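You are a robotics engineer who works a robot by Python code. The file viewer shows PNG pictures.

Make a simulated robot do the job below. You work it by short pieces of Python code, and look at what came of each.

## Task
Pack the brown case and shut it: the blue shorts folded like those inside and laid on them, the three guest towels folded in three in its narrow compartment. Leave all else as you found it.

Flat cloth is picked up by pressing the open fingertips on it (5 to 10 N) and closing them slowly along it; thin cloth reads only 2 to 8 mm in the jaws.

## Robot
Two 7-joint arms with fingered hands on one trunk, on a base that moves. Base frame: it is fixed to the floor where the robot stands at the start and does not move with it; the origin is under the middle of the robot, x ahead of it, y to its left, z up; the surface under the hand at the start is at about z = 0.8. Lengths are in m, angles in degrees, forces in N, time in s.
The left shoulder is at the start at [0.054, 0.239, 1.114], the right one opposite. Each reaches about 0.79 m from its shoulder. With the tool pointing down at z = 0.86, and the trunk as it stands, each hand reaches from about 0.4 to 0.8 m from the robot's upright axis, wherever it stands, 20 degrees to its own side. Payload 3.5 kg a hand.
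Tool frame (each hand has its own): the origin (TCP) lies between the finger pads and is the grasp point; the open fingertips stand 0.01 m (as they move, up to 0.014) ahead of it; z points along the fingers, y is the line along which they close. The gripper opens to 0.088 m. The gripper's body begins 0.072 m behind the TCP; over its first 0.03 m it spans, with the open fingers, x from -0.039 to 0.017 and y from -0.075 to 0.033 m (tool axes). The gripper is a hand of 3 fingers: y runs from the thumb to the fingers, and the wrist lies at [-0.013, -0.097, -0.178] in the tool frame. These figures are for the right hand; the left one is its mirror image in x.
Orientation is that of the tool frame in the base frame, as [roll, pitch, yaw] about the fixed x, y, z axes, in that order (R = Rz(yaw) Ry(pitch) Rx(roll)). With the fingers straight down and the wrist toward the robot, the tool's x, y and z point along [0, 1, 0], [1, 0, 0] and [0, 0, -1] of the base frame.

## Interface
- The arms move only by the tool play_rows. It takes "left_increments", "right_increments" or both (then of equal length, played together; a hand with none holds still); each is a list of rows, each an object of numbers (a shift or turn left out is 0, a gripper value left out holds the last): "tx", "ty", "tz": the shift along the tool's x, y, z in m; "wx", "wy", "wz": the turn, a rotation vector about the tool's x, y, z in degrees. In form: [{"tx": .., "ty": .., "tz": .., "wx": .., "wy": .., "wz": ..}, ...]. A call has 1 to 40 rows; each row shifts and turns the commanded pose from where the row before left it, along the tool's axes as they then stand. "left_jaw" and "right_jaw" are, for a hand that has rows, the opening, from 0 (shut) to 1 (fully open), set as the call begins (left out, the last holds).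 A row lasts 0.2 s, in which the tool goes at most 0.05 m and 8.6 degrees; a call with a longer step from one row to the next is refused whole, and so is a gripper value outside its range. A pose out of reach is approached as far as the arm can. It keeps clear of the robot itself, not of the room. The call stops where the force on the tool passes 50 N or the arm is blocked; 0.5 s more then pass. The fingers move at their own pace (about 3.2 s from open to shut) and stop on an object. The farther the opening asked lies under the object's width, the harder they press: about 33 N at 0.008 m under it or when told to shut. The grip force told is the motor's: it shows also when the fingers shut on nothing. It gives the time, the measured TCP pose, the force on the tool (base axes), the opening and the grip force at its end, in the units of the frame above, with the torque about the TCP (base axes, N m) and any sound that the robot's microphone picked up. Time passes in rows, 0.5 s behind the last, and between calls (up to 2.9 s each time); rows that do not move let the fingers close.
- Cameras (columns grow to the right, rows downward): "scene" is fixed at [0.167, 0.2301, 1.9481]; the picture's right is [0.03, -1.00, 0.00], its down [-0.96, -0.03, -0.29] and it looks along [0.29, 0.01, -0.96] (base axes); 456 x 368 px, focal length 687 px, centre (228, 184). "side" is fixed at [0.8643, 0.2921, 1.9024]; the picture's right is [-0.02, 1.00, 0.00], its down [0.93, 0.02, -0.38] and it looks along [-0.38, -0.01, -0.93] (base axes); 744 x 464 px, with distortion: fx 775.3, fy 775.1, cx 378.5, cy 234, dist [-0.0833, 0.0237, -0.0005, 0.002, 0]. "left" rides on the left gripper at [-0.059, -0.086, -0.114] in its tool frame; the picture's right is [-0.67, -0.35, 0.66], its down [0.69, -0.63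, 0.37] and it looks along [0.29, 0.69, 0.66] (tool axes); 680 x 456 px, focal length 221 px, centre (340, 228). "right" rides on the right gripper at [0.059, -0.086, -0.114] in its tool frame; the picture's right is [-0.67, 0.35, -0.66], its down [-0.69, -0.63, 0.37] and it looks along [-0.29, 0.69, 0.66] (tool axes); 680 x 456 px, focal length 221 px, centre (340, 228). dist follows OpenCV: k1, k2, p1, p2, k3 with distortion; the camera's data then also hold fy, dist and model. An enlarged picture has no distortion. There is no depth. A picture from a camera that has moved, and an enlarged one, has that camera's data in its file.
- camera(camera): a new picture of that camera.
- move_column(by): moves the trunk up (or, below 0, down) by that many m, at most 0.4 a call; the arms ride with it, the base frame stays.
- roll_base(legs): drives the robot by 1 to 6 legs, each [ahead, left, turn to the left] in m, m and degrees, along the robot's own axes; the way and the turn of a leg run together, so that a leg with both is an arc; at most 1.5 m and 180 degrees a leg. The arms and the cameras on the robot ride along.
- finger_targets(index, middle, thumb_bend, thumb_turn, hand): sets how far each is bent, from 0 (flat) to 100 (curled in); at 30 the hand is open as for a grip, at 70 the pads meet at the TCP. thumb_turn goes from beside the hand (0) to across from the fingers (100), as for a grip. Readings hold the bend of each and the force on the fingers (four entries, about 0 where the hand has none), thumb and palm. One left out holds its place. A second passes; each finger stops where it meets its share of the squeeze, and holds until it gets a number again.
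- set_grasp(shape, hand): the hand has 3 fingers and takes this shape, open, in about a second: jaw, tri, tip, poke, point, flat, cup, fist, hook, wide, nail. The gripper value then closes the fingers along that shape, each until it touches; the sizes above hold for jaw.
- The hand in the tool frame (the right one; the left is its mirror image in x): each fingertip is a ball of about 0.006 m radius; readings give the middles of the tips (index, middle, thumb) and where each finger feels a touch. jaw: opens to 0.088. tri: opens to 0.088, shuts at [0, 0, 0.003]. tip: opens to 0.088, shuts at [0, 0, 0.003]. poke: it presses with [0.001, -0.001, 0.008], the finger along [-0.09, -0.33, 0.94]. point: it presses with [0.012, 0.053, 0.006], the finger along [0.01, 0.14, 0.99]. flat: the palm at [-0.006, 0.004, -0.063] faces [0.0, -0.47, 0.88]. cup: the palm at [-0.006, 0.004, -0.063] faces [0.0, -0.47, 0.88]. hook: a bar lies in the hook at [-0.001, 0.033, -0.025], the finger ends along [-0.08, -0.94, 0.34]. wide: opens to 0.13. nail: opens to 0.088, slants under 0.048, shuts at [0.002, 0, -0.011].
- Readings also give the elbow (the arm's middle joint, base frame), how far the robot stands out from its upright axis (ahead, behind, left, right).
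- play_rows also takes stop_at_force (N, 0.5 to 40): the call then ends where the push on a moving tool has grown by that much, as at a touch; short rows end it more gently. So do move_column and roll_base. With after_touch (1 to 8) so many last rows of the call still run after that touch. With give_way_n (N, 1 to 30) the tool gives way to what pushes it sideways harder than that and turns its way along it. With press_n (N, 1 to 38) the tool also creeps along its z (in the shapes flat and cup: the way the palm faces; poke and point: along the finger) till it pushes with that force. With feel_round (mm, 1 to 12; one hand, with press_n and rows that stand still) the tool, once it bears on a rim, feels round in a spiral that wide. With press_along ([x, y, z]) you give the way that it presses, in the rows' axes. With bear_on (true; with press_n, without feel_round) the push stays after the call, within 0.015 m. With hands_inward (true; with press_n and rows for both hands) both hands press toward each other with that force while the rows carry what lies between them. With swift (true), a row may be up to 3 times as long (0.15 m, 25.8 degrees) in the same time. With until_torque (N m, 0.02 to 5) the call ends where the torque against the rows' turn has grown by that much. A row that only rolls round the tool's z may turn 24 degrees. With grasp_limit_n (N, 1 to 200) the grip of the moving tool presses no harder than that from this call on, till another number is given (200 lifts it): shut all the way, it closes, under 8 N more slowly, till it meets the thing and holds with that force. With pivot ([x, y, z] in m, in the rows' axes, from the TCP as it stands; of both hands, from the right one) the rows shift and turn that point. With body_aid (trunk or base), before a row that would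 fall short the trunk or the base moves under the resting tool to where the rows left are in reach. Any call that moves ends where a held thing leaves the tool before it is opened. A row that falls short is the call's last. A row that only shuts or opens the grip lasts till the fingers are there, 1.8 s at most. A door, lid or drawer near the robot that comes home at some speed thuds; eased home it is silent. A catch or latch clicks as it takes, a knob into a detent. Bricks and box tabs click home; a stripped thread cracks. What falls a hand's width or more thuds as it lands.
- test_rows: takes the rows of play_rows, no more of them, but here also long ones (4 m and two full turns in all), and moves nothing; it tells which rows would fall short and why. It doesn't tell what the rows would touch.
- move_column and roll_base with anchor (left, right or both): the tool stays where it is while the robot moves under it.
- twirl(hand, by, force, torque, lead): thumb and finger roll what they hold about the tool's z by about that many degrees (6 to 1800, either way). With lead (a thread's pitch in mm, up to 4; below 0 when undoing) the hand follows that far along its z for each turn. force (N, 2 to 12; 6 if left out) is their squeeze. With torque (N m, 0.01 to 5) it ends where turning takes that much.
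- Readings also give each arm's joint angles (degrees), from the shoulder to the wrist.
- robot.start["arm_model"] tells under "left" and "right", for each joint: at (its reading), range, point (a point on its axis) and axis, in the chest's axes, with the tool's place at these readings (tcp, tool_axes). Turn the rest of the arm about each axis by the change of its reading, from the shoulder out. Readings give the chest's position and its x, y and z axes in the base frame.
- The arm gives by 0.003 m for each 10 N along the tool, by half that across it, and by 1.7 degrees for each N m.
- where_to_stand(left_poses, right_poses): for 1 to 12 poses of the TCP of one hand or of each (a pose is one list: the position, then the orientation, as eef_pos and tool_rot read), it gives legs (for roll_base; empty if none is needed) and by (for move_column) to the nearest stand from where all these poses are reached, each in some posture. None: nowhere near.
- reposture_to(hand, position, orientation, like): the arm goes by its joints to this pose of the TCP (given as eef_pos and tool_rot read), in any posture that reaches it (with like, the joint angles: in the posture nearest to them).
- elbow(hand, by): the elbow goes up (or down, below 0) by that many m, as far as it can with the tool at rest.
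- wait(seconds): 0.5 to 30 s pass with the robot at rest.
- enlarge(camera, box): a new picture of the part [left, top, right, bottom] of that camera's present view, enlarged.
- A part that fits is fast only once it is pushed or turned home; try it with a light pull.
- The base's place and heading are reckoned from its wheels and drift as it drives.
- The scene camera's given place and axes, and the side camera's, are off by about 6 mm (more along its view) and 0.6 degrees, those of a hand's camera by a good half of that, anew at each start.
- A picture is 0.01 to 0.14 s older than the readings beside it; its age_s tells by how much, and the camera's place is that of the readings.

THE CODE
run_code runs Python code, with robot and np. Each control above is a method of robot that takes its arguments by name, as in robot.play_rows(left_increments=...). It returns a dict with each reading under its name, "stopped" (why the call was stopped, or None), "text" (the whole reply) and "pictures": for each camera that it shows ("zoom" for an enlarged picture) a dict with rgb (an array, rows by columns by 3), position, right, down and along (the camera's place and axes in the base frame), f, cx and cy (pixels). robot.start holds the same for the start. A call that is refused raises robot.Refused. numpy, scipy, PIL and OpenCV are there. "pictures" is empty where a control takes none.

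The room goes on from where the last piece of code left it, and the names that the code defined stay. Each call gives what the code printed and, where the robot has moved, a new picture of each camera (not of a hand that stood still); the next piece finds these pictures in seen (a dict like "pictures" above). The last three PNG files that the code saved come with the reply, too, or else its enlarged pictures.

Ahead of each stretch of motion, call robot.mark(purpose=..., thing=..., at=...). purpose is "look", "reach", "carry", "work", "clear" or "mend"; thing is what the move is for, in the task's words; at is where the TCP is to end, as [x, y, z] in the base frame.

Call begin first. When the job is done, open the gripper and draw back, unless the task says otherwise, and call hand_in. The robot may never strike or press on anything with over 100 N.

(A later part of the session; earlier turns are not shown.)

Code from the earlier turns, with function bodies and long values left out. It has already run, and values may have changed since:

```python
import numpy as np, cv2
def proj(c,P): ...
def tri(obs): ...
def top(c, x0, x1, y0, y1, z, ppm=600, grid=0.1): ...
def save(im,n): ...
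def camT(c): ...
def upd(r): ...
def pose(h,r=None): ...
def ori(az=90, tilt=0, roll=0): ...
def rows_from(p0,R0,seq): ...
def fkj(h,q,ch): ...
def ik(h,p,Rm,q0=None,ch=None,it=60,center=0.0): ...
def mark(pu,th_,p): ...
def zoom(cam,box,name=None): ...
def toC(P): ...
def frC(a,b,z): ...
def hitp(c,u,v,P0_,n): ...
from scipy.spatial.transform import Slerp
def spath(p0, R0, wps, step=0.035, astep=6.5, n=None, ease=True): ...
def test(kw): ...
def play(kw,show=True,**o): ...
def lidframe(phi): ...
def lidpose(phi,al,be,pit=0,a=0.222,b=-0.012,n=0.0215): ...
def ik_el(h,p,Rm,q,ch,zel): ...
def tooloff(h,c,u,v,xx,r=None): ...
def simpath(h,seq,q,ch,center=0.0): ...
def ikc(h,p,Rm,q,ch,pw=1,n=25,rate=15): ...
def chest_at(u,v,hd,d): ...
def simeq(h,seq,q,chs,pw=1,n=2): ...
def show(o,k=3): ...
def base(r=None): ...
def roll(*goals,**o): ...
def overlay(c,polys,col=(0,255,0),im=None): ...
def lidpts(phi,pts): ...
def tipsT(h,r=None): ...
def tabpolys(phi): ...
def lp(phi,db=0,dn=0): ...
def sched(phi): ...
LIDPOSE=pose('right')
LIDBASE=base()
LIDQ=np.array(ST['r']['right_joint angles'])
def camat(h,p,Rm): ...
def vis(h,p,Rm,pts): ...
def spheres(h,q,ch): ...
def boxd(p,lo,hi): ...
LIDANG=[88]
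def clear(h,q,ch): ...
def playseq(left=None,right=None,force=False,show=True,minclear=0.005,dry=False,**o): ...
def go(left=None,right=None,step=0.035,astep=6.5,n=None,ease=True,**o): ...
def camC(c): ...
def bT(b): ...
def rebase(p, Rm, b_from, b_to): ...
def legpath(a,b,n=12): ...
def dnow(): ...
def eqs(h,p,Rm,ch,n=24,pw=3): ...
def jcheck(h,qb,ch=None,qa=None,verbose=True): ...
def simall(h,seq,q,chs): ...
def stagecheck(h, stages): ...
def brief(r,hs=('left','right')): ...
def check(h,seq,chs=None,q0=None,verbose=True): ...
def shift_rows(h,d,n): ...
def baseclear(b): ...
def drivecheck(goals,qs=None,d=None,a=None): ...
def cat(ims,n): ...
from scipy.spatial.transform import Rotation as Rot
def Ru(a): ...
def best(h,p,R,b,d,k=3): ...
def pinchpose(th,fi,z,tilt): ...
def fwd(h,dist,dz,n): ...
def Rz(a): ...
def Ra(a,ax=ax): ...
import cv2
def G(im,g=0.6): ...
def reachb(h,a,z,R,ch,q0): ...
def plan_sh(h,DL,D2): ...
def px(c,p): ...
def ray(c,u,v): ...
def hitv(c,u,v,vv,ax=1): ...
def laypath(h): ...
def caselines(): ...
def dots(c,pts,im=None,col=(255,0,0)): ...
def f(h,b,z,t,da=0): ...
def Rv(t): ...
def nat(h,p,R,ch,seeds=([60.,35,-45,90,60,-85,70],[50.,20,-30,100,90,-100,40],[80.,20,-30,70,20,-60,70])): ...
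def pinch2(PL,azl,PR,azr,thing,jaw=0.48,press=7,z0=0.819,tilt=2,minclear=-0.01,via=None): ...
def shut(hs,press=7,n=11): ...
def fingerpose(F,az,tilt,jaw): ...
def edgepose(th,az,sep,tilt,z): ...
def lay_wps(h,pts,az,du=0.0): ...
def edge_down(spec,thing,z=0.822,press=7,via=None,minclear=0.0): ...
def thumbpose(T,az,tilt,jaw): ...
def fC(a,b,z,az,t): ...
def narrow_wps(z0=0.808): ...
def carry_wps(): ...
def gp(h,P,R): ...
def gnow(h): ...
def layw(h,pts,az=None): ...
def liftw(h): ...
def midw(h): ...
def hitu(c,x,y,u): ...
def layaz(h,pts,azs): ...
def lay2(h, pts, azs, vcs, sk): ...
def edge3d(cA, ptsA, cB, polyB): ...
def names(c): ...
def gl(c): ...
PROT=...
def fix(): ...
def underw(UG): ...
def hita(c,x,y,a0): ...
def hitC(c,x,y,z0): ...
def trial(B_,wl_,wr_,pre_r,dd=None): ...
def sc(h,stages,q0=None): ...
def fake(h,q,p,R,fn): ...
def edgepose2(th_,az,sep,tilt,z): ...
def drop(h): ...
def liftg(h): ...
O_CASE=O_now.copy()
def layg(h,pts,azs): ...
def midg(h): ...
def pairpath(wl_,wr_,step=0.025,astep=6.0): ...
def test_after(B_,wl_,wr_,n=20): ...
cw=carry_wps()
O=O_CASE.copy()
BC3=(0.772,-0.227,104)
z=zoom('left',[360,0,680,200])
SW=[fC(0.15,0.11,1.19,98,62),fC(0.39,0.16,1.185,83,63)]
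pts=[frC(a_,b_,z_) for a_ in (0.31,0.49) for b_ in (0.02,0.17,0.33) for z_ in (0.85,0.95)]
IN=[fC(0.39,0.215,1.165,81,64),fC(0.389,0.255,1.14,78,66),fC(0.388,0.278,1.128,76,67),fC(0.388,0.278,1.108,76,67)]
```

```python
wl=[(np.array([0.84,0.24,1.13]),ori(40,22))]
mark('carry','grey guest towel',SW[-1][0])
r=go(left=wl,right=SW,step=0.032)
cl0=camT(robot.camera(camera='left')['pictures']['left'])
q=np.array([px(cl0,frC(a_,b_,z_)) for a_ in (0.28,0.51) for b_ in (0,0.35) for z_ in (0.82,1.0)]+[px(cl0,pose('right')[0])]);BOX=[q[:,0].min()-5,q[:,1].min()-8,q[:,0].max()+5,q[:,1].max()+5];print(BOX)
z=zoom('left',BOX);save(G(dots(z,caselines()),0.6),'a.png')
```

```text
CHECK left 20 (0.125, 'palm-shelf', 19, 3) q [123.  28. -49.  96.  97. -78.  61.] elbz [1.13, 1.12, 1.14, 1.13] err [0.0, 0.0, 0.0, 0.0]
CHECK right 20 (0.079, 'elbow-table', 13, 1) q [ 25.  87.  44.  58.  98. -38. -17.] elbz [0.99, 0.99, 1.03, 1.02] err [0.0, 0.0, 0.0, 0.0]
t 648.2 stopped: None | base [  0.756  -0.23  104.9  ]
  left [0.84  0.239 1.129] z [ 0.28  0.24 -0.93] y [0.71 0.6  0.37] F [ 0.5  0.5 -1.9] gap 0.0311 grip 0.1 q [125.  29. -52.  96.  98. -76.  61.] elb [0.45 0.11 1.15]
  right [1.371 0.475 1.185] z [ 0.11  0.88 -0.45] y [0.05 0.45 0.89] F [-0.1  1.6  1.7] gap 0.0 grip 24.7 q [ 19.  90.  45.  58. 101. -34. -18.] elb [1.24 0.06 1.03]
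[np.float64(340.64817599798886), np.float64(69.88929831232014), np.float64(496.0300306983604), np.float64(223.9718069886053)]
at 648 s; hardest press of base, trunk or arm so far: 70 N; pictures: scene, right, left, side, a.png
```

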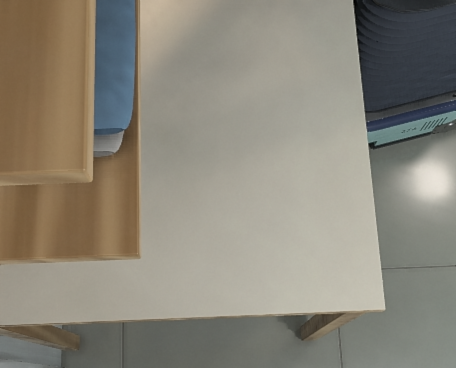

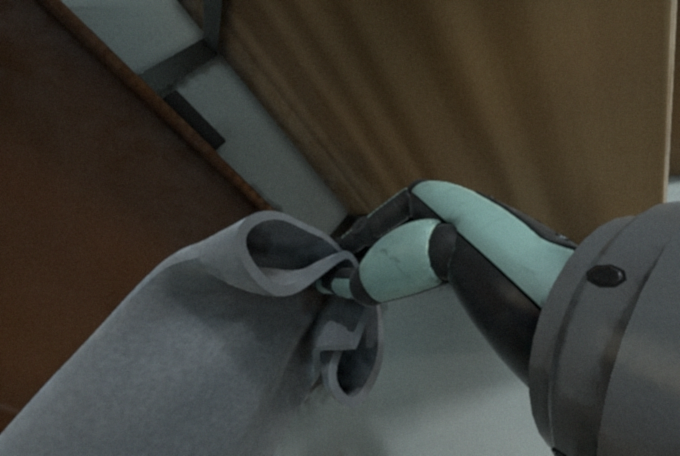

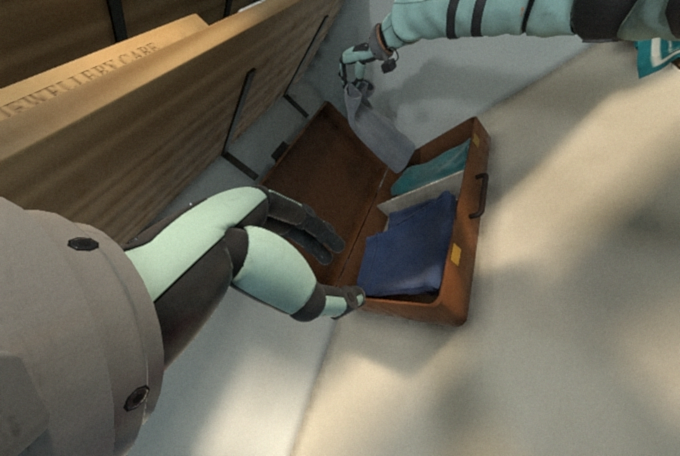

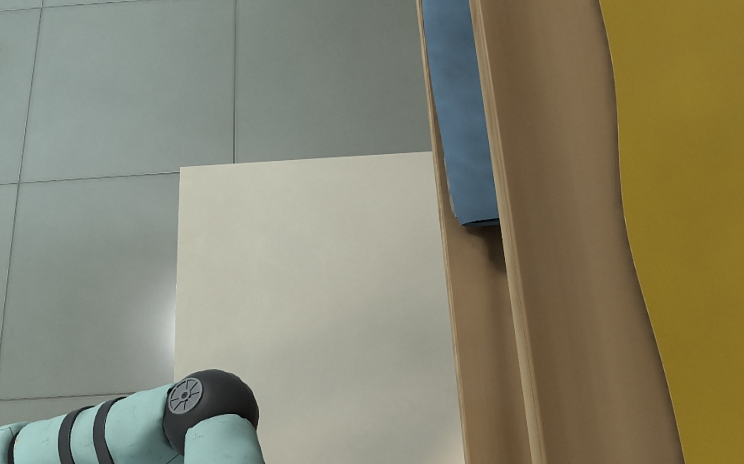

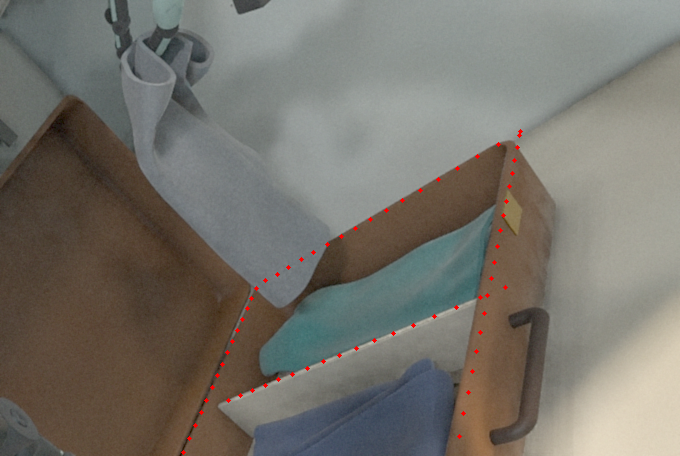

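```python
pr,Rr=pose('right')
cA=camat('left',np.array([0.356,0.239,1.08]),Rz(82.7)@ori(-15,25))
Rd=Rz(83-115.9);pA=np.array([0.842,0.417,1.17])
cB=dict(cA);cB['position']=pr+Rd@(cA['position']-pA)
for k in('right','down','along'): cB[k]=Rd@cA[k]
for nm,(pa,pb) in {'fold corner':((508,109),(283,308)),'P1 corner':((541,69),(332,232))}.items():
    P_,e_=tri([(cB,*pa),(z,*pb)]);print(nm,np.round(toC(P_),3),e_)
print(toC(pr))
for x,y in [(283,308),(332,232),(135,160)]:
    print((x,y),[np.round(hita(z,x,y,a0)[1:],3).tolist() for a0 in (0.31,0.33,0.35,0.42,0.45,0.47)])
print('teal rear',[np.round(hitC(z,x,y,0.855),3).tolist() for x,y in [(262,365),(275,335),(300,302),(320,290)]])
```

```text
fold corner [0.362 0.217 0.916] [0.004 0.004]
P1 corner [0.424 0.156 0.929] [0.001 0.001]
[0.39  0.16  1.185]
(283, 308) [[0.175, 0.939], [0.191, 0.929], [0.208, 0.918], [0.265, 0.88], [0.29, 0.864], [0.306, 0.853]]
(332, 232) [[0.084, 0.982], [0.097, 0.973], [0.109, 0.964], [0.154, 0.932], [0.173, 0.919], [0.186, 0.91]]
(135, 160) [[0.177, 1.138], [0.194, 1.135], [0.21, 1.133], [0.268, 1.123], [0.293, 1.119], [0.31, 1.117]]
teal rear [[0.362, 0.299, 0.855], [0.413, 0.297, 0.855], [0.46, 0.273, 0.855], [0.463, 0.243, 0.855]]
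at 648 s; hardest press of base, trunk or arm so far: 70 N; pictures: none, as the robot has not moved
```

```python
IN=[fC(0.383,0.205,1.142,82,64),fC(0.380,0.245,1.13,79,66),fC(0.378,0.277,1.127,77,67),fC(0.378,0.277,1.112,77,67)]
mark('carry','grey guest towel',IN[-1][0])
r=go(right=IN,step=0.016,minclear=-0.03)
print(toC(pose('right')[0]))
z=zoom('left',[335,95,465,215]);save(G(z['rgb'],0.55),'a.png')
```

```text
CHECK right 11 (0.08, 'elbow-table', 4, 1) q [ 70.  72.  28.  30.  94. -27. -59.] elbz [1.01, 1.01, 1.01, 1.01] err [0.0, 0.0, 0.0, 0.0]
t 652.2 stopped: None | base [  0.756  -0.23  104.9  ]
  right [1.365 0.593 1.111] z [ 0.2   0.9  -0.39] y [0.09 0.38 0.92] F [-0.7  1.8  0.7] gap 0.0 grip 25.5 q [ 68.  74.  21.  30. 102. -25. -60.] elb [1.17 0.17 1.01]
[0.378 0.277 1.111]
at 652 s; hardest press of base, trunk or arm so far: 70 N; pictures: scene, right, side, a.png
```

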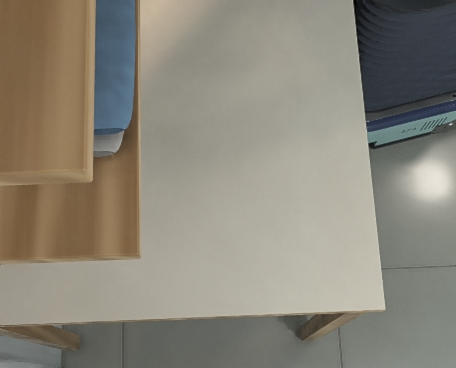

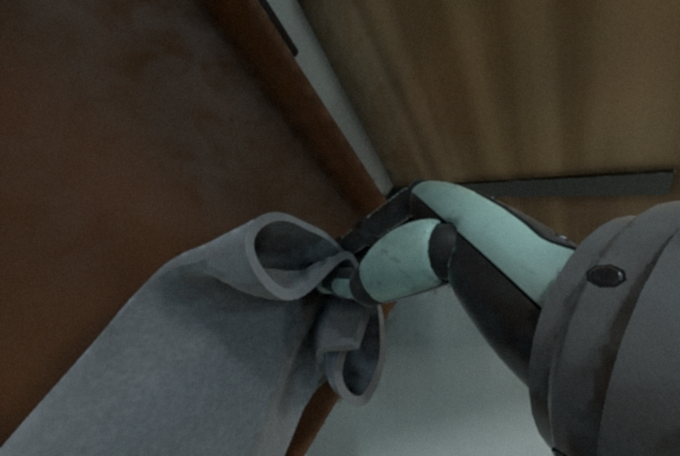

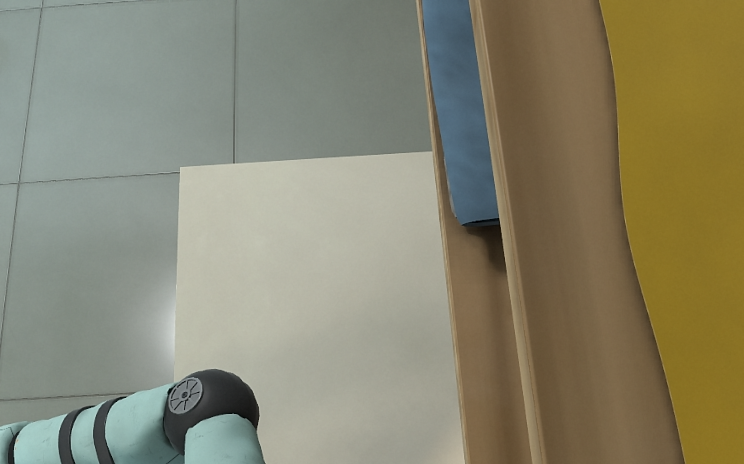

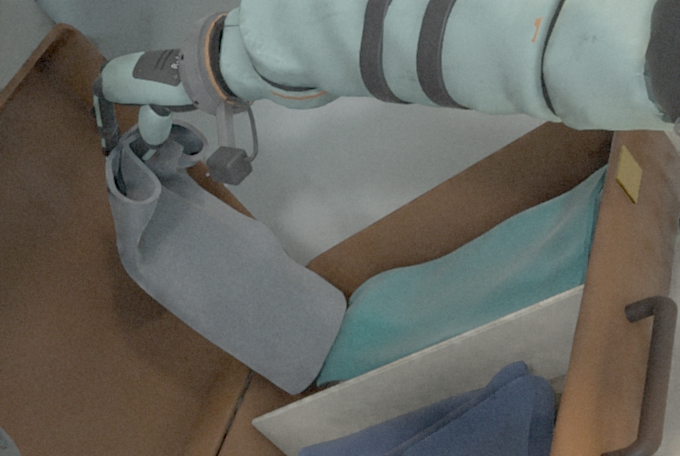

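```python
for zz_ in (0.845,0.855,0.865):
    print(zz_,[np.round(hitC(z,x,y,zz_),3).tolist() for x,y in [(296,394),(318,378),(335,335),(347,298)]])
z2=zoom('left',[375,160,425,205]);save(G(z2['rgb'],0.5),'a.png')
```

```text
0.845 [[0.347, 0.318, 0.845], [0.357, 0.293, 0.845], [0.415, 0.293, 0.845], [0.47, 0.297, 0.845]]
0.855 [[0.332, 0.303, 0.855], [0.342, 0.279, 0.855], [0.398, 0.279, 0.855], [0.452, 0.283, 0.855]]
0.865 [[0.317, 0.287, 0.865], [0.327, 0.264, 0.865], [0.382, 0.264, 0.865], [0.434, 0.268, 0.865]]
at 653 s; hardest press of base, trunk or arm so far: 70 N; pictures: a.png
```

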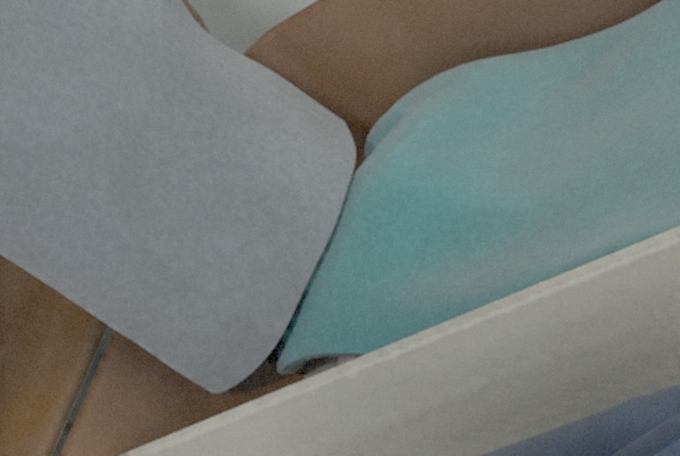

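```python
LY=[fC(0.379,0.25,1.102,78,65),fC(0.383,0.208,1.068,80,59),fC(0.388,0.16,1.012,83,48),fC(0.393,0.112,0.95,85,33),fC(0.396,0.08,0.912,86,19),fC(0.397,0.064,0.895,87,10)]
mark('carry','grey guest towel',LY[-1][0])
r=go(right=LY,step=0.017,astep=5,minclear=-0.03)
print(toC(pose('right')[0]))
z=zoom('left',[375,105,495,215]);save(G(z['rgb'],0.55),'a.png')
```

```text
CHECK right 22 (0.004, 'elbow-table', 13, 1) q [ -1.  77.  48.  67. 102. -78.   4.] elbz [0.92, 0.93, 1.01, 0.96] err [0.0, 0.0, 0.0, 0.0]
t 658.1 stopped: None | base [  0.756  -0.23  104.9  ]
  right [1.372 0.379 0.896] z [ 0.    0.17 -0.99] y [0.06 0.98 0.17] F [-1.  -1.2  0.6] gap 0.0 grip 24.5 q [-20.  86.  46.  66. 115. -62.  -0.] elb [ 1.27 -0.01  1.02]
[0.394 0.064 0.896]
at 658 s; hardest press of base, trunk or arm so far: 70 N; pictures: scene, right, side, a.png
```

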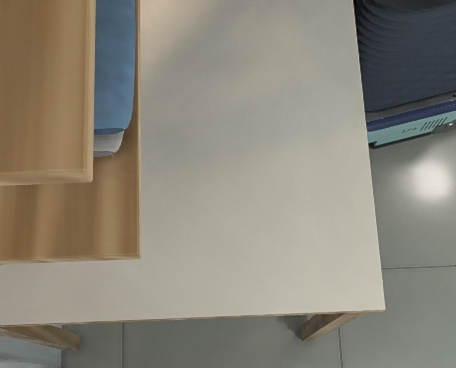

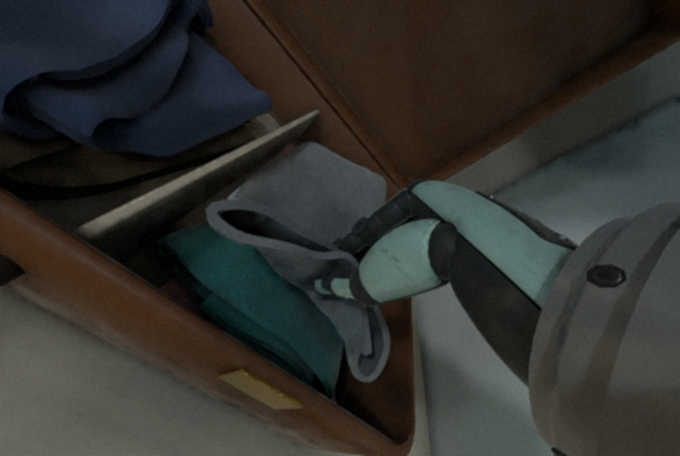

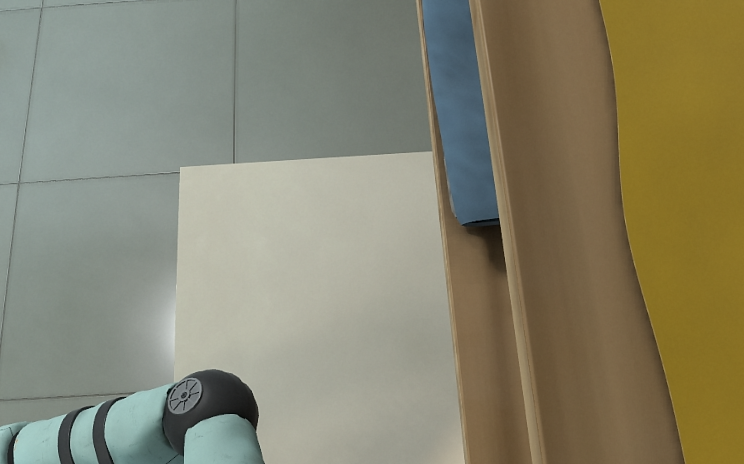

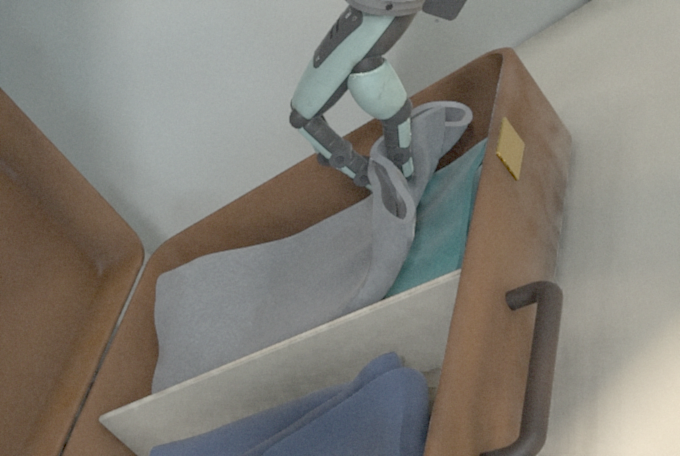

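```python
w=[fC(0.396,0.061,0.868,87,3)]
mark('carry','grey guest towel',w[-1][0])
r=go(right=w,step=0.008,minclear=-0.03,stop_at_force=10)
mark('clear','grey guest towel',frC(0.385,0.06,0.97))
r=play({'right_increments':[dict(tx=0.0)]*4},right_jaw=0.3)
r=go(right=[fC(0.395,0.054,0.895,87,3),fC(0.385,0.056,0.97,88,6)],step=0.02,minclear=-0.03)
z=zoom('left',[375,105,495,215]);save(G(z['rgb'],0.55),'a.png')
z2=zoom('right',[130,130,450,450]);save(G(z2['rgb'],0.5),'b.png')
```

```text
CHECK right 4 (0.051, 'elbow-table', 3, 1) q [ -9.  86.  37.  62. 113. -71.   2.] elbz [0.93, 0.94, 1.02, 1.0] err [0.0, 0.0, 0.0, 0.0]
t 659.7 stopped: None | base [  0.756  -0.23  104.9  ]
  right [1.374 0.376 0.869] z [ 0.    0.06 -1.  ] y [0.05 1.   0.06] F [ 1.3 -0.2  2.2] gap 0.0 grip 25.0 q [-17.  90.  36.  61. 121. -64.  -2.] elb [1.26 0.   1.03]
t 661.5 stopped: None | base [  0.756  -0.23  104.9  ]
  right [1.374 0.376 0.869] z [ 0.    0.06 -1.  ] y [0.05 1.   0.06] F [1.2 0.2 1.4] gap 0.026 grip 0.1 q [-17.  90.  36.  61. 120. -64.  -2.] elb [1.26 0.   1.03]
CHECK right 6 (0.07, 'flange-case', 0, 0) q [-11.  90.  54.  63. 114. -85.   9.] elbz [0.97, 0.99, 1.05, 1.03] err [0.0, 0.0, 0.0, 0.0]
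t 663.1 stopped: None | base [  0.756  -0.23  104.9  ]
  right [1.361 0.371 0.97 ] z [ 0.01  0.1  -1.  ] y [0.03 0.99 0.1 ] F [-0.  -0.5 -0.8] gap 0.0258 grip 0.0 q [-23.  93.  57.  62. 120. -79.   6.] elb [1.26 0.   1.05]
at 663 s; hardest press of base, trunk or arm so far: 70 N; pictures: scene, right, side, a.png, b.png
```

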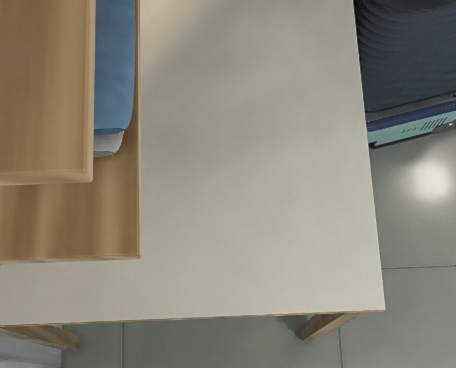

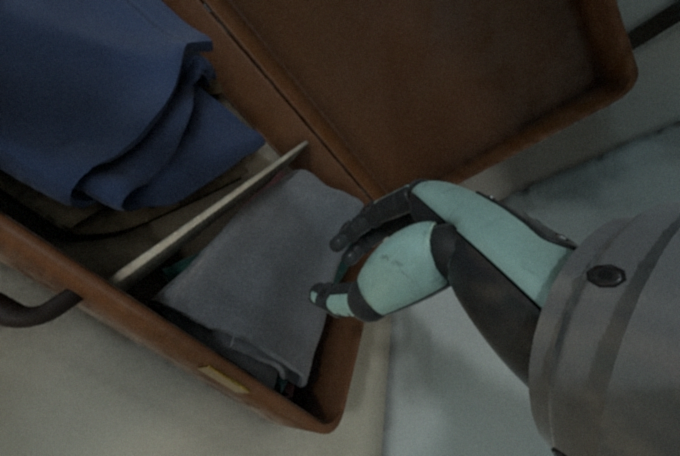

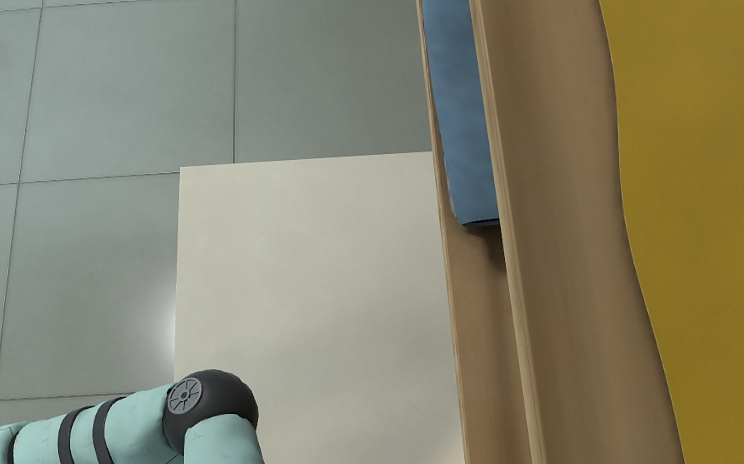

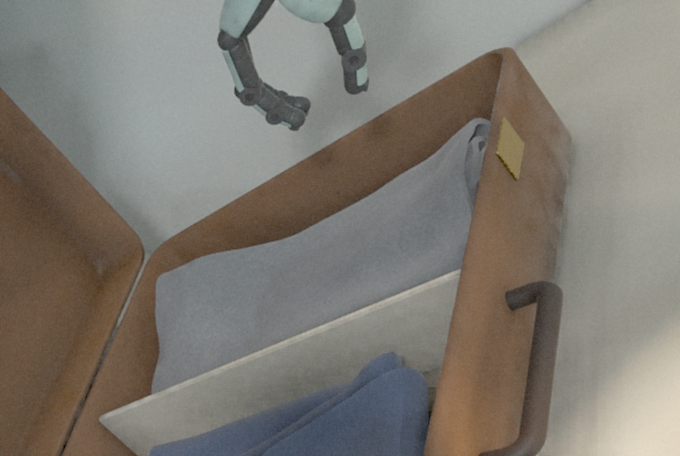

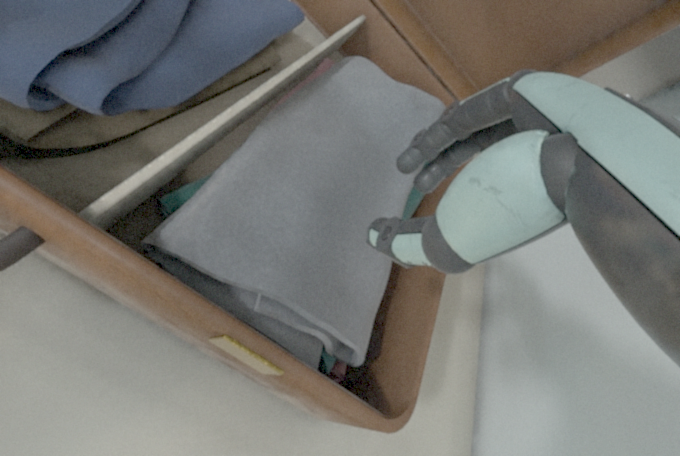

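```python
z=zoom('left',[345,105,505,335]);save(G(z['rgb'],0.5),'a.png')
z3=zoom('left',[350,180,475,310]);z4=zoom('right',[0,0,320,260])
a=top(camC(z),-0.08,0.54,-0.03,0.37,0.86,1100,0.05)
cat([G(z3['rgb'],0.45),G(z4['rgb'],0.45)],'b.png');save(G(a,0.5),'c.png')
print(LIDPOSE,LIDBASE,LIDQ)
```

```text
(array([1.214, 0.669, 1.229]), array([[-0.262, -0.393,  0.882],
       [ 0.062,  0.905,  0.421],
       [-0.963,  0.165, -0.212]])) (np.float64(0.7580147499287326), np.float64(-0.23479695247272891), np.float64(122.8)) [ 77.7  77.8 -19.1  22.1  19.9 -33.8 -30.5]
at 663 s; hardest press of base, trunk or arm so far: 70 N; pictures: a.png, b.png, c.png
```

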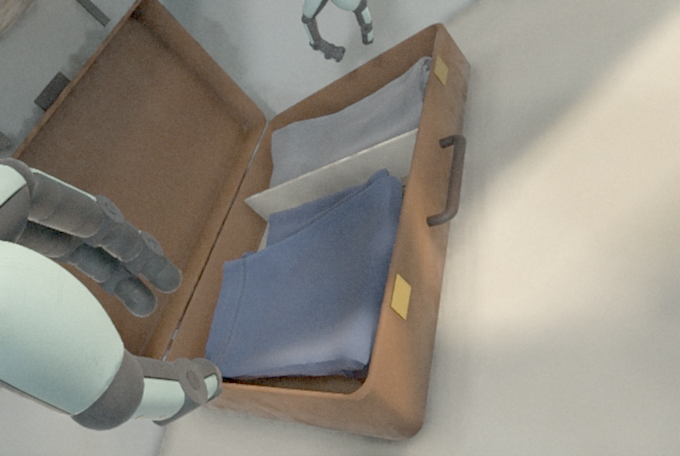

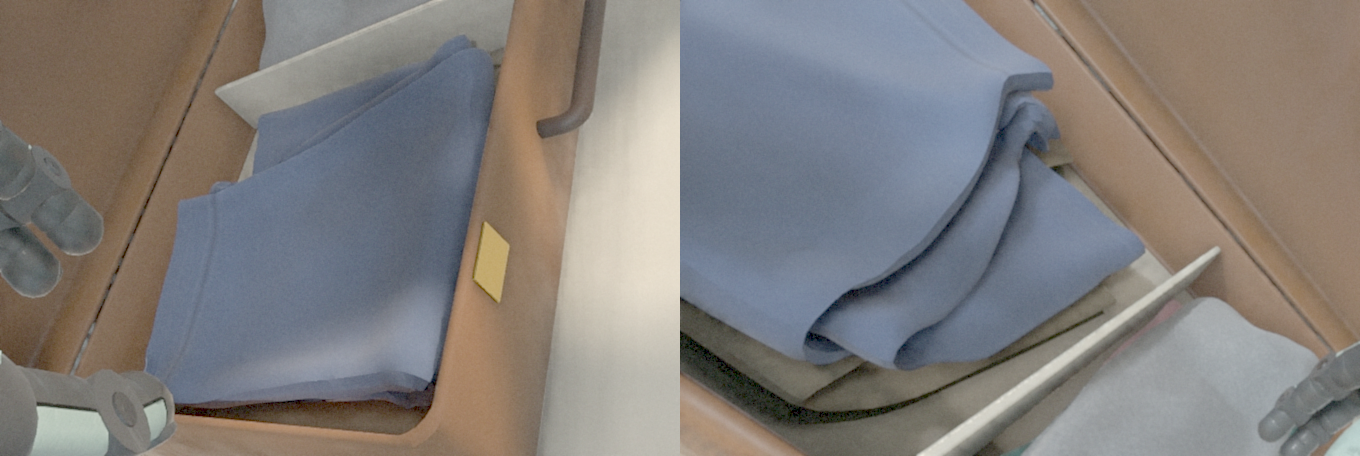

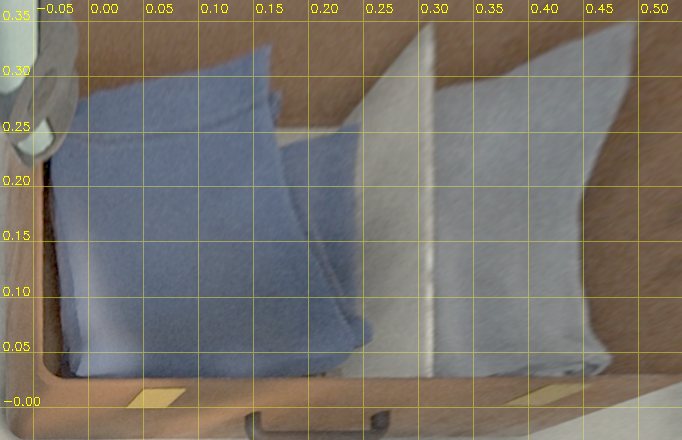

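```python
print(lp(88,0.005),lidpts(88,[(0.191,-0.022,0.022),(0.26,-0.022,0.022)]))
LIDANG[0]=None
def dbf(phi): return float(np.interp(phi,[50,70],[0,0.005]))
phis=list(np.arange(88,9,-4))+[8,6,4,2,1,0]
seqL=[lp(p_,dbf(p_)) for p_ in phis]
res=[]
for B_ in [(0.756,-0.23,105),(0.772,-0.218,106),(0.772,-0.218,110),(0.772,-0.218,114),(0.772,-0.22,118),(0.758,-0.235,122.8)]:
    for d_ in (-0.08,-0.03,0.02):
        ch_=chest_at(*B_,d_)
        q_,e_,ea_,pts_=ik('right',*seqL[0],np.array(LIDQ,float),ch_,center=0.0)
        if e_>0.002: print(B_,d_,'short',round(e_,3));continue
        dd,ends=check('right',seqL,ch_,q0=q_,verbose=False)
        print(B_,d_,'q0',np.round(q_),'clear',dd,'err',[e[2] for e in ends],'end',ends[3][0],ends[2][0],'base',round(baseclear(B_),3))
```

```text
(array([1.214, 0.668, 1.228]), array([[-0.257, -0.4  ,  0.88 ],
       [ 0.054,  0.903,  0.426],
       [-0.965,  0.157, -0.211]])) [array([1.182, 0.669, 1.244]), array([1.251, 0.666, 1.244])]
(0.756, -0.23, 105) -0.08 short 0.024
(0.756, -0.23, 105) -0.03 short 0.027
(0.756, -0.23, 105) 0.02 short 0.035
(0.772, -0.218, 106) -0.08 short 0.01
(0.772, -0.218, 106) -0.03 short 0.011
(0.772, -0.218, 106) 0.02 short 0.017
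(0.772, -0.218, 110) -0.08 q0 [117.  64. -27.  11.  18. -40. -42.] clear -0.078 err [np.float64(0.167), np.float64(0.167), np.float64(0.167), np.float64(0.167)] end [  25.   75.  145.    4.   99. -150.  -57.] [  23.   74.   94.    4.  150. -146.  -60.] base 0.033
(0.772, -0.218, 110) -0.03 q0 [105.  61. -26.  11.  14. -35. -34.] clear -0.088 err [np.float64(0.0), np.float64(0.0), np.float64(0.172), np.float64(0.172)] end [  22.   65.   86.    4.  148. -139.  -74.] [  22.   65.   72.    4.  162. -138.  -75.] base 0.033
(0.772, -0.218, 110) 0.02 short 0.006
(0.772, -0.218, 114) -0.08 q0 [108.  72. -21.  24.  22. -48. -40.] clear -0.146 err [np.float64(0.0), np.float64(0.0), np.float64(0.0), np.float64(0.0)] end [  1.  22.  85. 112. 130. -83. -46.] [ 11.  22.  92. 112. 128. -97. -38.] base 0.028
(0.772, -0.218, 114) -0.03 q0 [ 92.  70. -20.  29.  20. -45. -31.] clear -0.087 err [np.float64(0.0), np.float64(0.0), np.float64(0.0), np.float64(0.0)] end [ -8.  20.  72. 106. 132. -72. -64.] [-11.  21.  70. 106. 134. -67. -67.] base 0.028
(0.772, -0.218, 114) 0.02 q0 [ 85.  65. -23.  23.  13. -37. -24.] clear 0.009 err [np.float64(0.0), np.float64(0.0), np.float64(0.0), np.float64(0.0)] end [-47.  57.  24.  97.  22.  48.   1.] [-49.  60.  22.  97.  28.  50.  -4.] base 0.028
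(0.772, -0.22, 118) -0.08 q0 [103.  78. -18.  29.  25. -50. -41.] clear -0.151 err [np.float64(0.0), np.float64(0.0), np.float64(0.0), np.float64(0.0)] end [ -0.  22.  92. 109. 132. -87. -45.] [  12.   23.  100.  109.  131. -103.  -35.] base 0.025
(0.772, -0.22, 118) -0.03 q0 [ 85.  77. -17.  34.  24. -48. -31.] clear -0.084 err [np.float64(0.0), np.float64(0.0), np.float64(0.0), np.float64(0.0)] end [ -9.  18.  79. 105. 134. -76. -62.] [-11.  18.  77. 105. 135. -73. -65.] base 0.025
(0.772, -0.22, 118) 0.02 q0 [ 76.  72. -19.  32.  18. -42. -23.] clear -0.035 err [np.float64(0.0), np.float64(0.0), np.float64(0.0), np.float64(0.0)] end [-52.  54.  27.  96.  21.  51.   0.] [-54.  58.  24.  96.  27.  54.  -6.] base 0.025
(0.758, -0.235, 122.8) -0.08 short 0.006
(0.758, -0.235, 122.8) -0.03 q0 [ 95.  80. -20.  15.  23. -35. -44.] clear -0.076 err [np.float64(0.0), np.float64(0.0), np.float64(0.0), np.float64(0.0)] end [ -8.  20.  87.  98. 136. -82. -61.] [-11.  20.  85.  98. 137. -79. -64.] base 0.035
(0.758, -0.235, 122.8) 0.02 q0 [ 84.  75. -22.  14.  18. -29. -34.] clear -0.033 err [np.float64(0.0), np.float64(0.0), np.float64(0.0), np.float64(0.0)] end [-54.  51.  30.  90.  18.  56.   3.] [-57.  55.  26.  90.  25.  60.  -3.] base 0.035
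at 663 s; hardest press of base, trunk or arm so far: 70 N; pictures: none, as the robot has not moved
```

```python
for B_ in [(0.772,-0.216,113),(0.772,-0.216,115),(0.772,-0.216,118),(0.77,-0.216,121)]:
    for d_ in (0.02,0.04,0.06,0.08):
        ch_=chest_at(*B_,d_)
        q_,e_,ea_,pts_=ik('right',*seqL[0],np.array(LIDQ,float),ch_,center=0.0)
        if e_>0.002: print(B_,d_,'short',round(e_,3));continue
        outs=simall('right',seqL,q_,ch_)
        w=[min([(round(float(clear('right',x[0],ch_)[0]),3),clear('right',x[0],ch_)[1],int(p_)) for x,p_ in zip(o,phis) if p_<60]) for o in outs]
        print(B_,d_,'q4',round(q_[3]),w,'err',round(max(x[1] for o in outs for x in o),3),np.round(outs[2][-1][0]))
for d_ in (-0.08,-0.03,0.0,0.02,0.04,0.06,0.1): print(d_,fkj('right',np.array(LIDQ,float),chest_at(0.772,-0.216,115,d_))[2][1])
```

```text
(0.772, -0.216, 113) 0.02 q4 23 [(0.028, 'cam-table', 1), (0.028, 'cam-table', 1), (0.028, 'cam-table', 1), (0.029, 'cam-table', 1)] err 0.0 [-48.  61.  22.  97.  28.  50.  -4.]
(0.772, -0.216, 113) 0.04 q4 11 [(-0.061, 'wrist-br1', 56), (-0.061, 'wrist-br1', 56), (-0.061, 'wrist-br1', 56), (0.029, 'cam-table', 1)] err 0.175 [  14.   55.   67.    4.  162. -129.  -92.]
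(0.772, -0.216, 113) 0.06 short 0.005
(0.772, -0.216, 113) 0.08 short 0.013
(0.772, -0.216, 115) 0.02 q4 29 [(0.028, 'cam-table', 1), (-0.036, 'elbow-side', 1), (0.028, 'cam-table', 1), (0.029, 'cam-table', 1)] err 0.0 [-51.  60.  23.  97.  28.  52.  -5.]
(0.772, -0.216, 115) 0.04 q4 24 [(0.028, 'cam-table', 1), (0.028, 'cam-table', 1), (0.028, 'cam-table', 1), (0.029, 'cam-table', 1)] err 0.0 [-44.  54.  22.  94.  17.  48.   3.]
(0.772, -0.216, 115) 0.06 q4 11 [(0.028, 'cam-table', 1), (0.028, 'cam-table', 1), (-0.056, 'wrist-table', 1), (0.029, 'cam-table', 1)] err 0.176 [  11.   53.   67.    4.  162. -127.  -96.]
(0.772, -0.216, 115) 0.08 short 0.006
(0.772, -0.216, 118) 0.02 q4 35 [(0.028, 'cam-table', 1), (-0.035, 'elbow-side', 1), (0.028, 'cam-table', 1), (0.029, 'cam-table', 1)] err 0.0 [-55.  58.  24.  96.  28.  55.  -6.]
(0.772, -0.216, 118) 0.04 q4 33 [(0.028, 'cam-table', 1), (0.029, 'cam-table', 1), (0.028, 'cam-table', 1), (0.029, 'cam-table', 1)] err 0.0 [-48.  52.  24.  93.  17.  51.   1.]
(0.772, -0.216, 118) 0.06 q4 28 [(0.028, 'cam-table', 1), (0.028, 'cam-table', 1), (0.028, 'cam-table', 1), (0.029, 'cam-table', 1)] err 0.0 [-43.  47.  25.  90.   6.  49.   9.]
(0.772, -0.216, 118) 0.08 q4 20 [(0.028, 'cam-table', 1), (0.028, 'cam-table', 1), (0.028, 'cam-table', 1), (0.029, 'cam-table', 1)] err 0.0 [-39.  43.  25.  86.  -5.  49.  14.]
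(0.77, -0.216, 121) 0.02 q4 39 [(0.028, 'cam-table', 1), (-0.034, 'elbow-table', 2), (0.028, 'cam-table', 1), (0.029, 'cam-table', 1)] err 0.0 [-58.  56.  25.  95.  28.  58.  -7.]
(0.77, -0.216, 121) 0.04 q4 37 [(0.028, 'cam-table', 1), (-0.018, 'elbow-table', 2), (0.028, 'cam-table', 1), (0.029, 'cam-table', 1)] err 0.0 [-52.  50.  26.  92.  17.  54.   0.]
(0.77, -0.216, 121) 0.06 q4 34 [(0.028, 'cam-table', 1), (0.028, 'cam-table', 1), (0.028, 'cam-table', 1), (0.029, 'cam-table', 1)] err 0.0 [-47.  45.  27.  89.   6.  51.   8.]
(0.77, -0.216, 121) 0.08 q4 30 [(0.028, 'cam-table', 1), (0.028, 'cam-table', 1), (0.028, 'cam-table', 1), (0.029, 'cam-table', 1)] err 0.0 [-42.  41.  28.  85.  -5.  51.  13.]
-0.08 [ 0.934 -0.005  1.023]
-0.03 [ 0.944 -0.026  1.084]
0.0 [ 0.95  -0.039  1.12 ]
0.02 [ 0.954 -0.048  1.143]
0.04 [ 0.958 -0.057  1.166]
0.06 [ 0.962 -0.066  1.189]
0.1 [ 0.97  -0.084  1.234]
at 663 s; hardest press of base, trunk or arm so far: 70 N; pictures: none, as the robot has not moved
```

```python
LIDANG[0]=88
BL=(0.771,-0.217,118);DL=0.045
P88,R88=lp(88,0.005)
pa,Ra=rebase(*pose('right'),BL,base());print('after ride',pa,toC(pa),rebase(*pose('left'),BL,base())[0])
def mixR(A,B,t): return Slerp([0,1],Rot.from_matrix([A,B]))(t).as_matrix()
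APP=[(np.array([1.185,0.52,1.07]),mixR(Ra,R88,0.6)),(np.array([1.15,0.575,1.19]),R88)]
APP2=[(P88+[-0.066,-0.045,0.014],R88),(P88+[-0.06,-0.002,0.013],R88),(P88+[-0.03,0,0.005],R88),(P88,R88)]
sc('right',[('ride',BL),('col',DL),('rows',APP)]);sc('right',[('ride',BL),('col',DL),('rows',APP),('rows',APP2)])
sc('right',[('col',DL),('ride',BL),('rows',APP)])
sc('left',[('ride',BL),('col',DL)])
print([round(baseclear(b_),3) for b_ in legpath(base(),BL,6)])
```

```text
after ride [1.224 0.506 0.97 ] [0.241 0.184 0.97 ] [0.746 0.259 1.129]
[8, 12, 26] CHECK right 26 (0.055, 'wrist-shelf', 25, 0) q [ 37.  83. -12.  83.  28. -75.  15.] elbz [1.07, 1.13, 1.17, 1.15] err [0.0, 0.0, 0.0, 0.0]
      [[37.0, 63.0, 12.0, 83.0, 15.0, -75.0, -9.0], [36.0, 80.0, -7.0, 83.0, 26.0, -75.0, 12.0], [40.0, 87.0, -20.0, 83.0, 30.0, -74.0, 20.0], [37.0, 83.0, -12.0, 83.0, 28.0, -75.0, 15.0]]
[8, 12, 26, 32] CHECK right 32 (0.002, 'palm-lid', 31, 0) q [ 74.  72. -28.  30.  18. -39. -15.] elbz [1.18, 1.19, 1.19, 1.19] err [0.0, 0.0, 0.0, 0.0]
      [[71.0, 66.0, -6.0, 30.0, 6.0, -39.0, -26.0], [73.0, 71.0, -26.0, 30.0, 17.0, -39.0, -17.0], [74.0, 72.0, -33.0, 31.0, 20.0, -39.0, -13.0], [74.0, 72.0, -28.0, 30.0, 18.0, -39.0, -15.0]]
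[4, 12, 26] CHECK right 26 (0.055, 'wrist-shelf', 25, 0) q [ 38.  85. -16.  83.  29. -74.  18.] elbz [1.07, 1.13, 1.17, 1.16] err [0.0, 0.0, 0.0, 0.0]
      [[37.0, 63.0, 12.0, 83.0, 15.0, -75.0, -9.0], [36.0, 80.0, -7.0, 83.0, 26.0, -75.0, 12.0], [40.0, 87.0, -20.0, 83.0, 30.0, -74.0, 20.0], [38.0, 85.0, -16.0, 83.0, 29.0, -74.0, 18.0]]
[8, 12] CHECK left 12 (0.12, 'palm-shelf', 7, 1) q [ 95.  22. -58.  97.  78. -63.  53.] elbz [1.16, 1.18, 1.2, 1.19] err [0.0, 0.0, 0.0, 0.0]
      [[91.0, 19.0, -53.0, 97.0, 77.0, -68.0, 51.0], [93.0, 21.0, -56.0, 97.0, 77.0, -65.0, 52.0], [98.0, 24.0, -61.0, 97.0, 78.0, -59.0, 54.0], [95.0, 22.0, -58.0, 97.0, 78.0, -63.0, 53.0]]
[np.float64(0.051), np.float64(0.044), np.float64(0.039), np.float64(0.034), np.float64(0.03), np.float64(0.026)]
at 663 s; hardest press of base, trunk or arm so far: 70 N; pictures: none, as the robot has not moved
```

```python
mark('reach','lid of the brown case',pa)
r=roll(BL)
r=upd(robot.move_column(by=float(DL-dnow()),anchor='both'));brief(r);print(dnow())
pa,Ra=pose('right')
APP=[(np.array([1.185,0.52,1.07]),mixR(Ra,R88,0.6)),(np.array([1.15,0.575,1.19]),R88)]
sc('right',[('rows',APP),('rows',APP2)])
```

```text
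t 664.4 stopped: None | base [  0.776  -0.216 117.8  ]
  left [0.747 0.257 1.13 ] z [ 0.22  0.3  -0.93] y [0.55 0.75 0.37] F [-0.2  1.8 -0.3] gap 0.0311 grip 0.1 q [125.  29. -51.  96.  98. -76.  61.] elb [0.4  0.04 1.15]
  right [1.224 0.505 0.97 ] z [-0.02  0.1  -1.  ] y [-0.2   0.98  0.1 ] F [0.8 0.5 1.2] gap 0.0258 grip 0.1 q [-23.  93.  58.  62. 120. -79.   6.] elb [1.21 0.12 1.05]
t 667.0 stopped: None | base [  0.775  -0.216 117.8  ]
  left [0.747 0.258 1.129] z [ 0.22  0.3  -0.93] y [0.55 0.74 0.37] F [ 0.9 -0.6  0.5] gap 0.0311 grip 0.0 q [ 98.  26. -61. 100.  78. -61.  56.] elb [0.4 0.  1.2]
  right [1.225 0.505 0.969] z [-0.02  0.1  -1.  ] y [-0.2   0.98  0.1 ] F [-0.1 -0.9  1.1] gap 0.0258 grip 0.0 q [  3.  89.   2.  59. 116. -54.  -5.] elb [1.22 0.11 1.15]
0.044999999999999984
[14, 20] CHECK right 20 (0.002, 'palm-lid', 19, 0) q [ 74.  72. -32.  33.  20. -40. -12.] elbz [1.17, 1.19, 1.19, 1.19] err [0.0, 0.0, 0.0, 0.0]
      [[70.0, 66.0, -5.0, 32.0, 6.0, -41.0, -25.0], [73.0, 72.0, -29.0, 33.0, 18.0, -41.0, -14.0], [74.0, 73.0, -33.0, 33.0, 20.0, -41.0, -12.0], [74.0, 72.0, -32.0, 33.0, 20.0, -40.0, -12.0]]
at 667 s; hardest press of base, trunk or arm so far: 70 N; pictures: scene, right, left, side
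```

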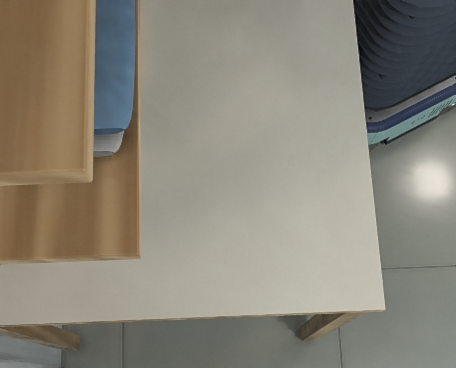

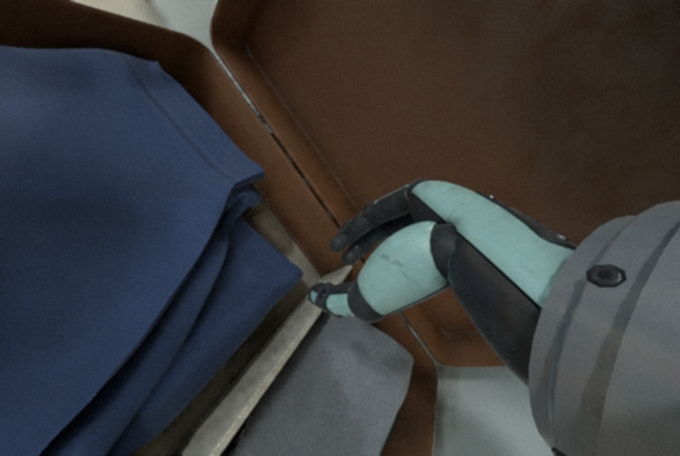

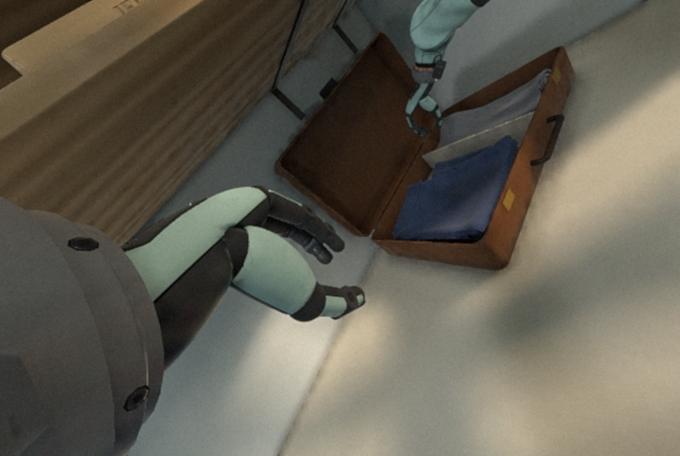

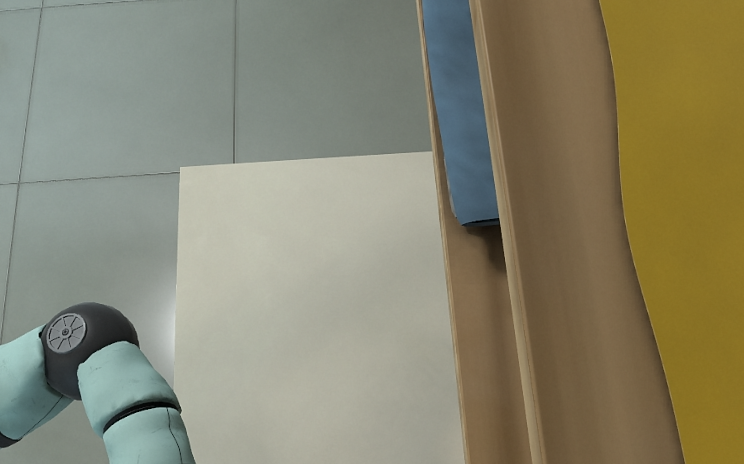

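```python
cr=camT(seen['right']);cl=camT(seen['left'])
print('hinge R',[np.round(hitC(cr,x,y,0.886),3).tolist() for x,y in [(215,52),(270,130),(335,220),(405,318),(435,365)]])
print('divider R',np.round(hitC(cr,350,267,0.875),3),np.round(hitC(cr,205,455,0.875),3))
zl=zoom('left',[265,20,455,250])
im=dots(zl,caselines(),G(zl['rgb'],0.55))
for poly in tabpolys(88):
    q=proj(zl,np.array(poly))[0];cv2.polylines(im,[np.round(q).astype(np.int32)],False,(0,255,0),1)
save(cv2.resize(im,None,fx=1.6,fy=1.6),'a.png')
save(dots(cr,caselines(),G(cr['rgb'],0.55)),'b.png')
```

```text
hinge R [[-0.047, 0.332, 0.886], [0.073, 0.33, 0.886], [0.225, 0.332, 0.886], [0.407, 0.332, 0.886], [0.493, 0.325, 0.886]]
divider R [0.291 0.311 0.875] [0.287 0.092 0.875]
at 667 s; hardest press of base, trunk or arm so far: 70 N; pictures: a.png, b.png
```

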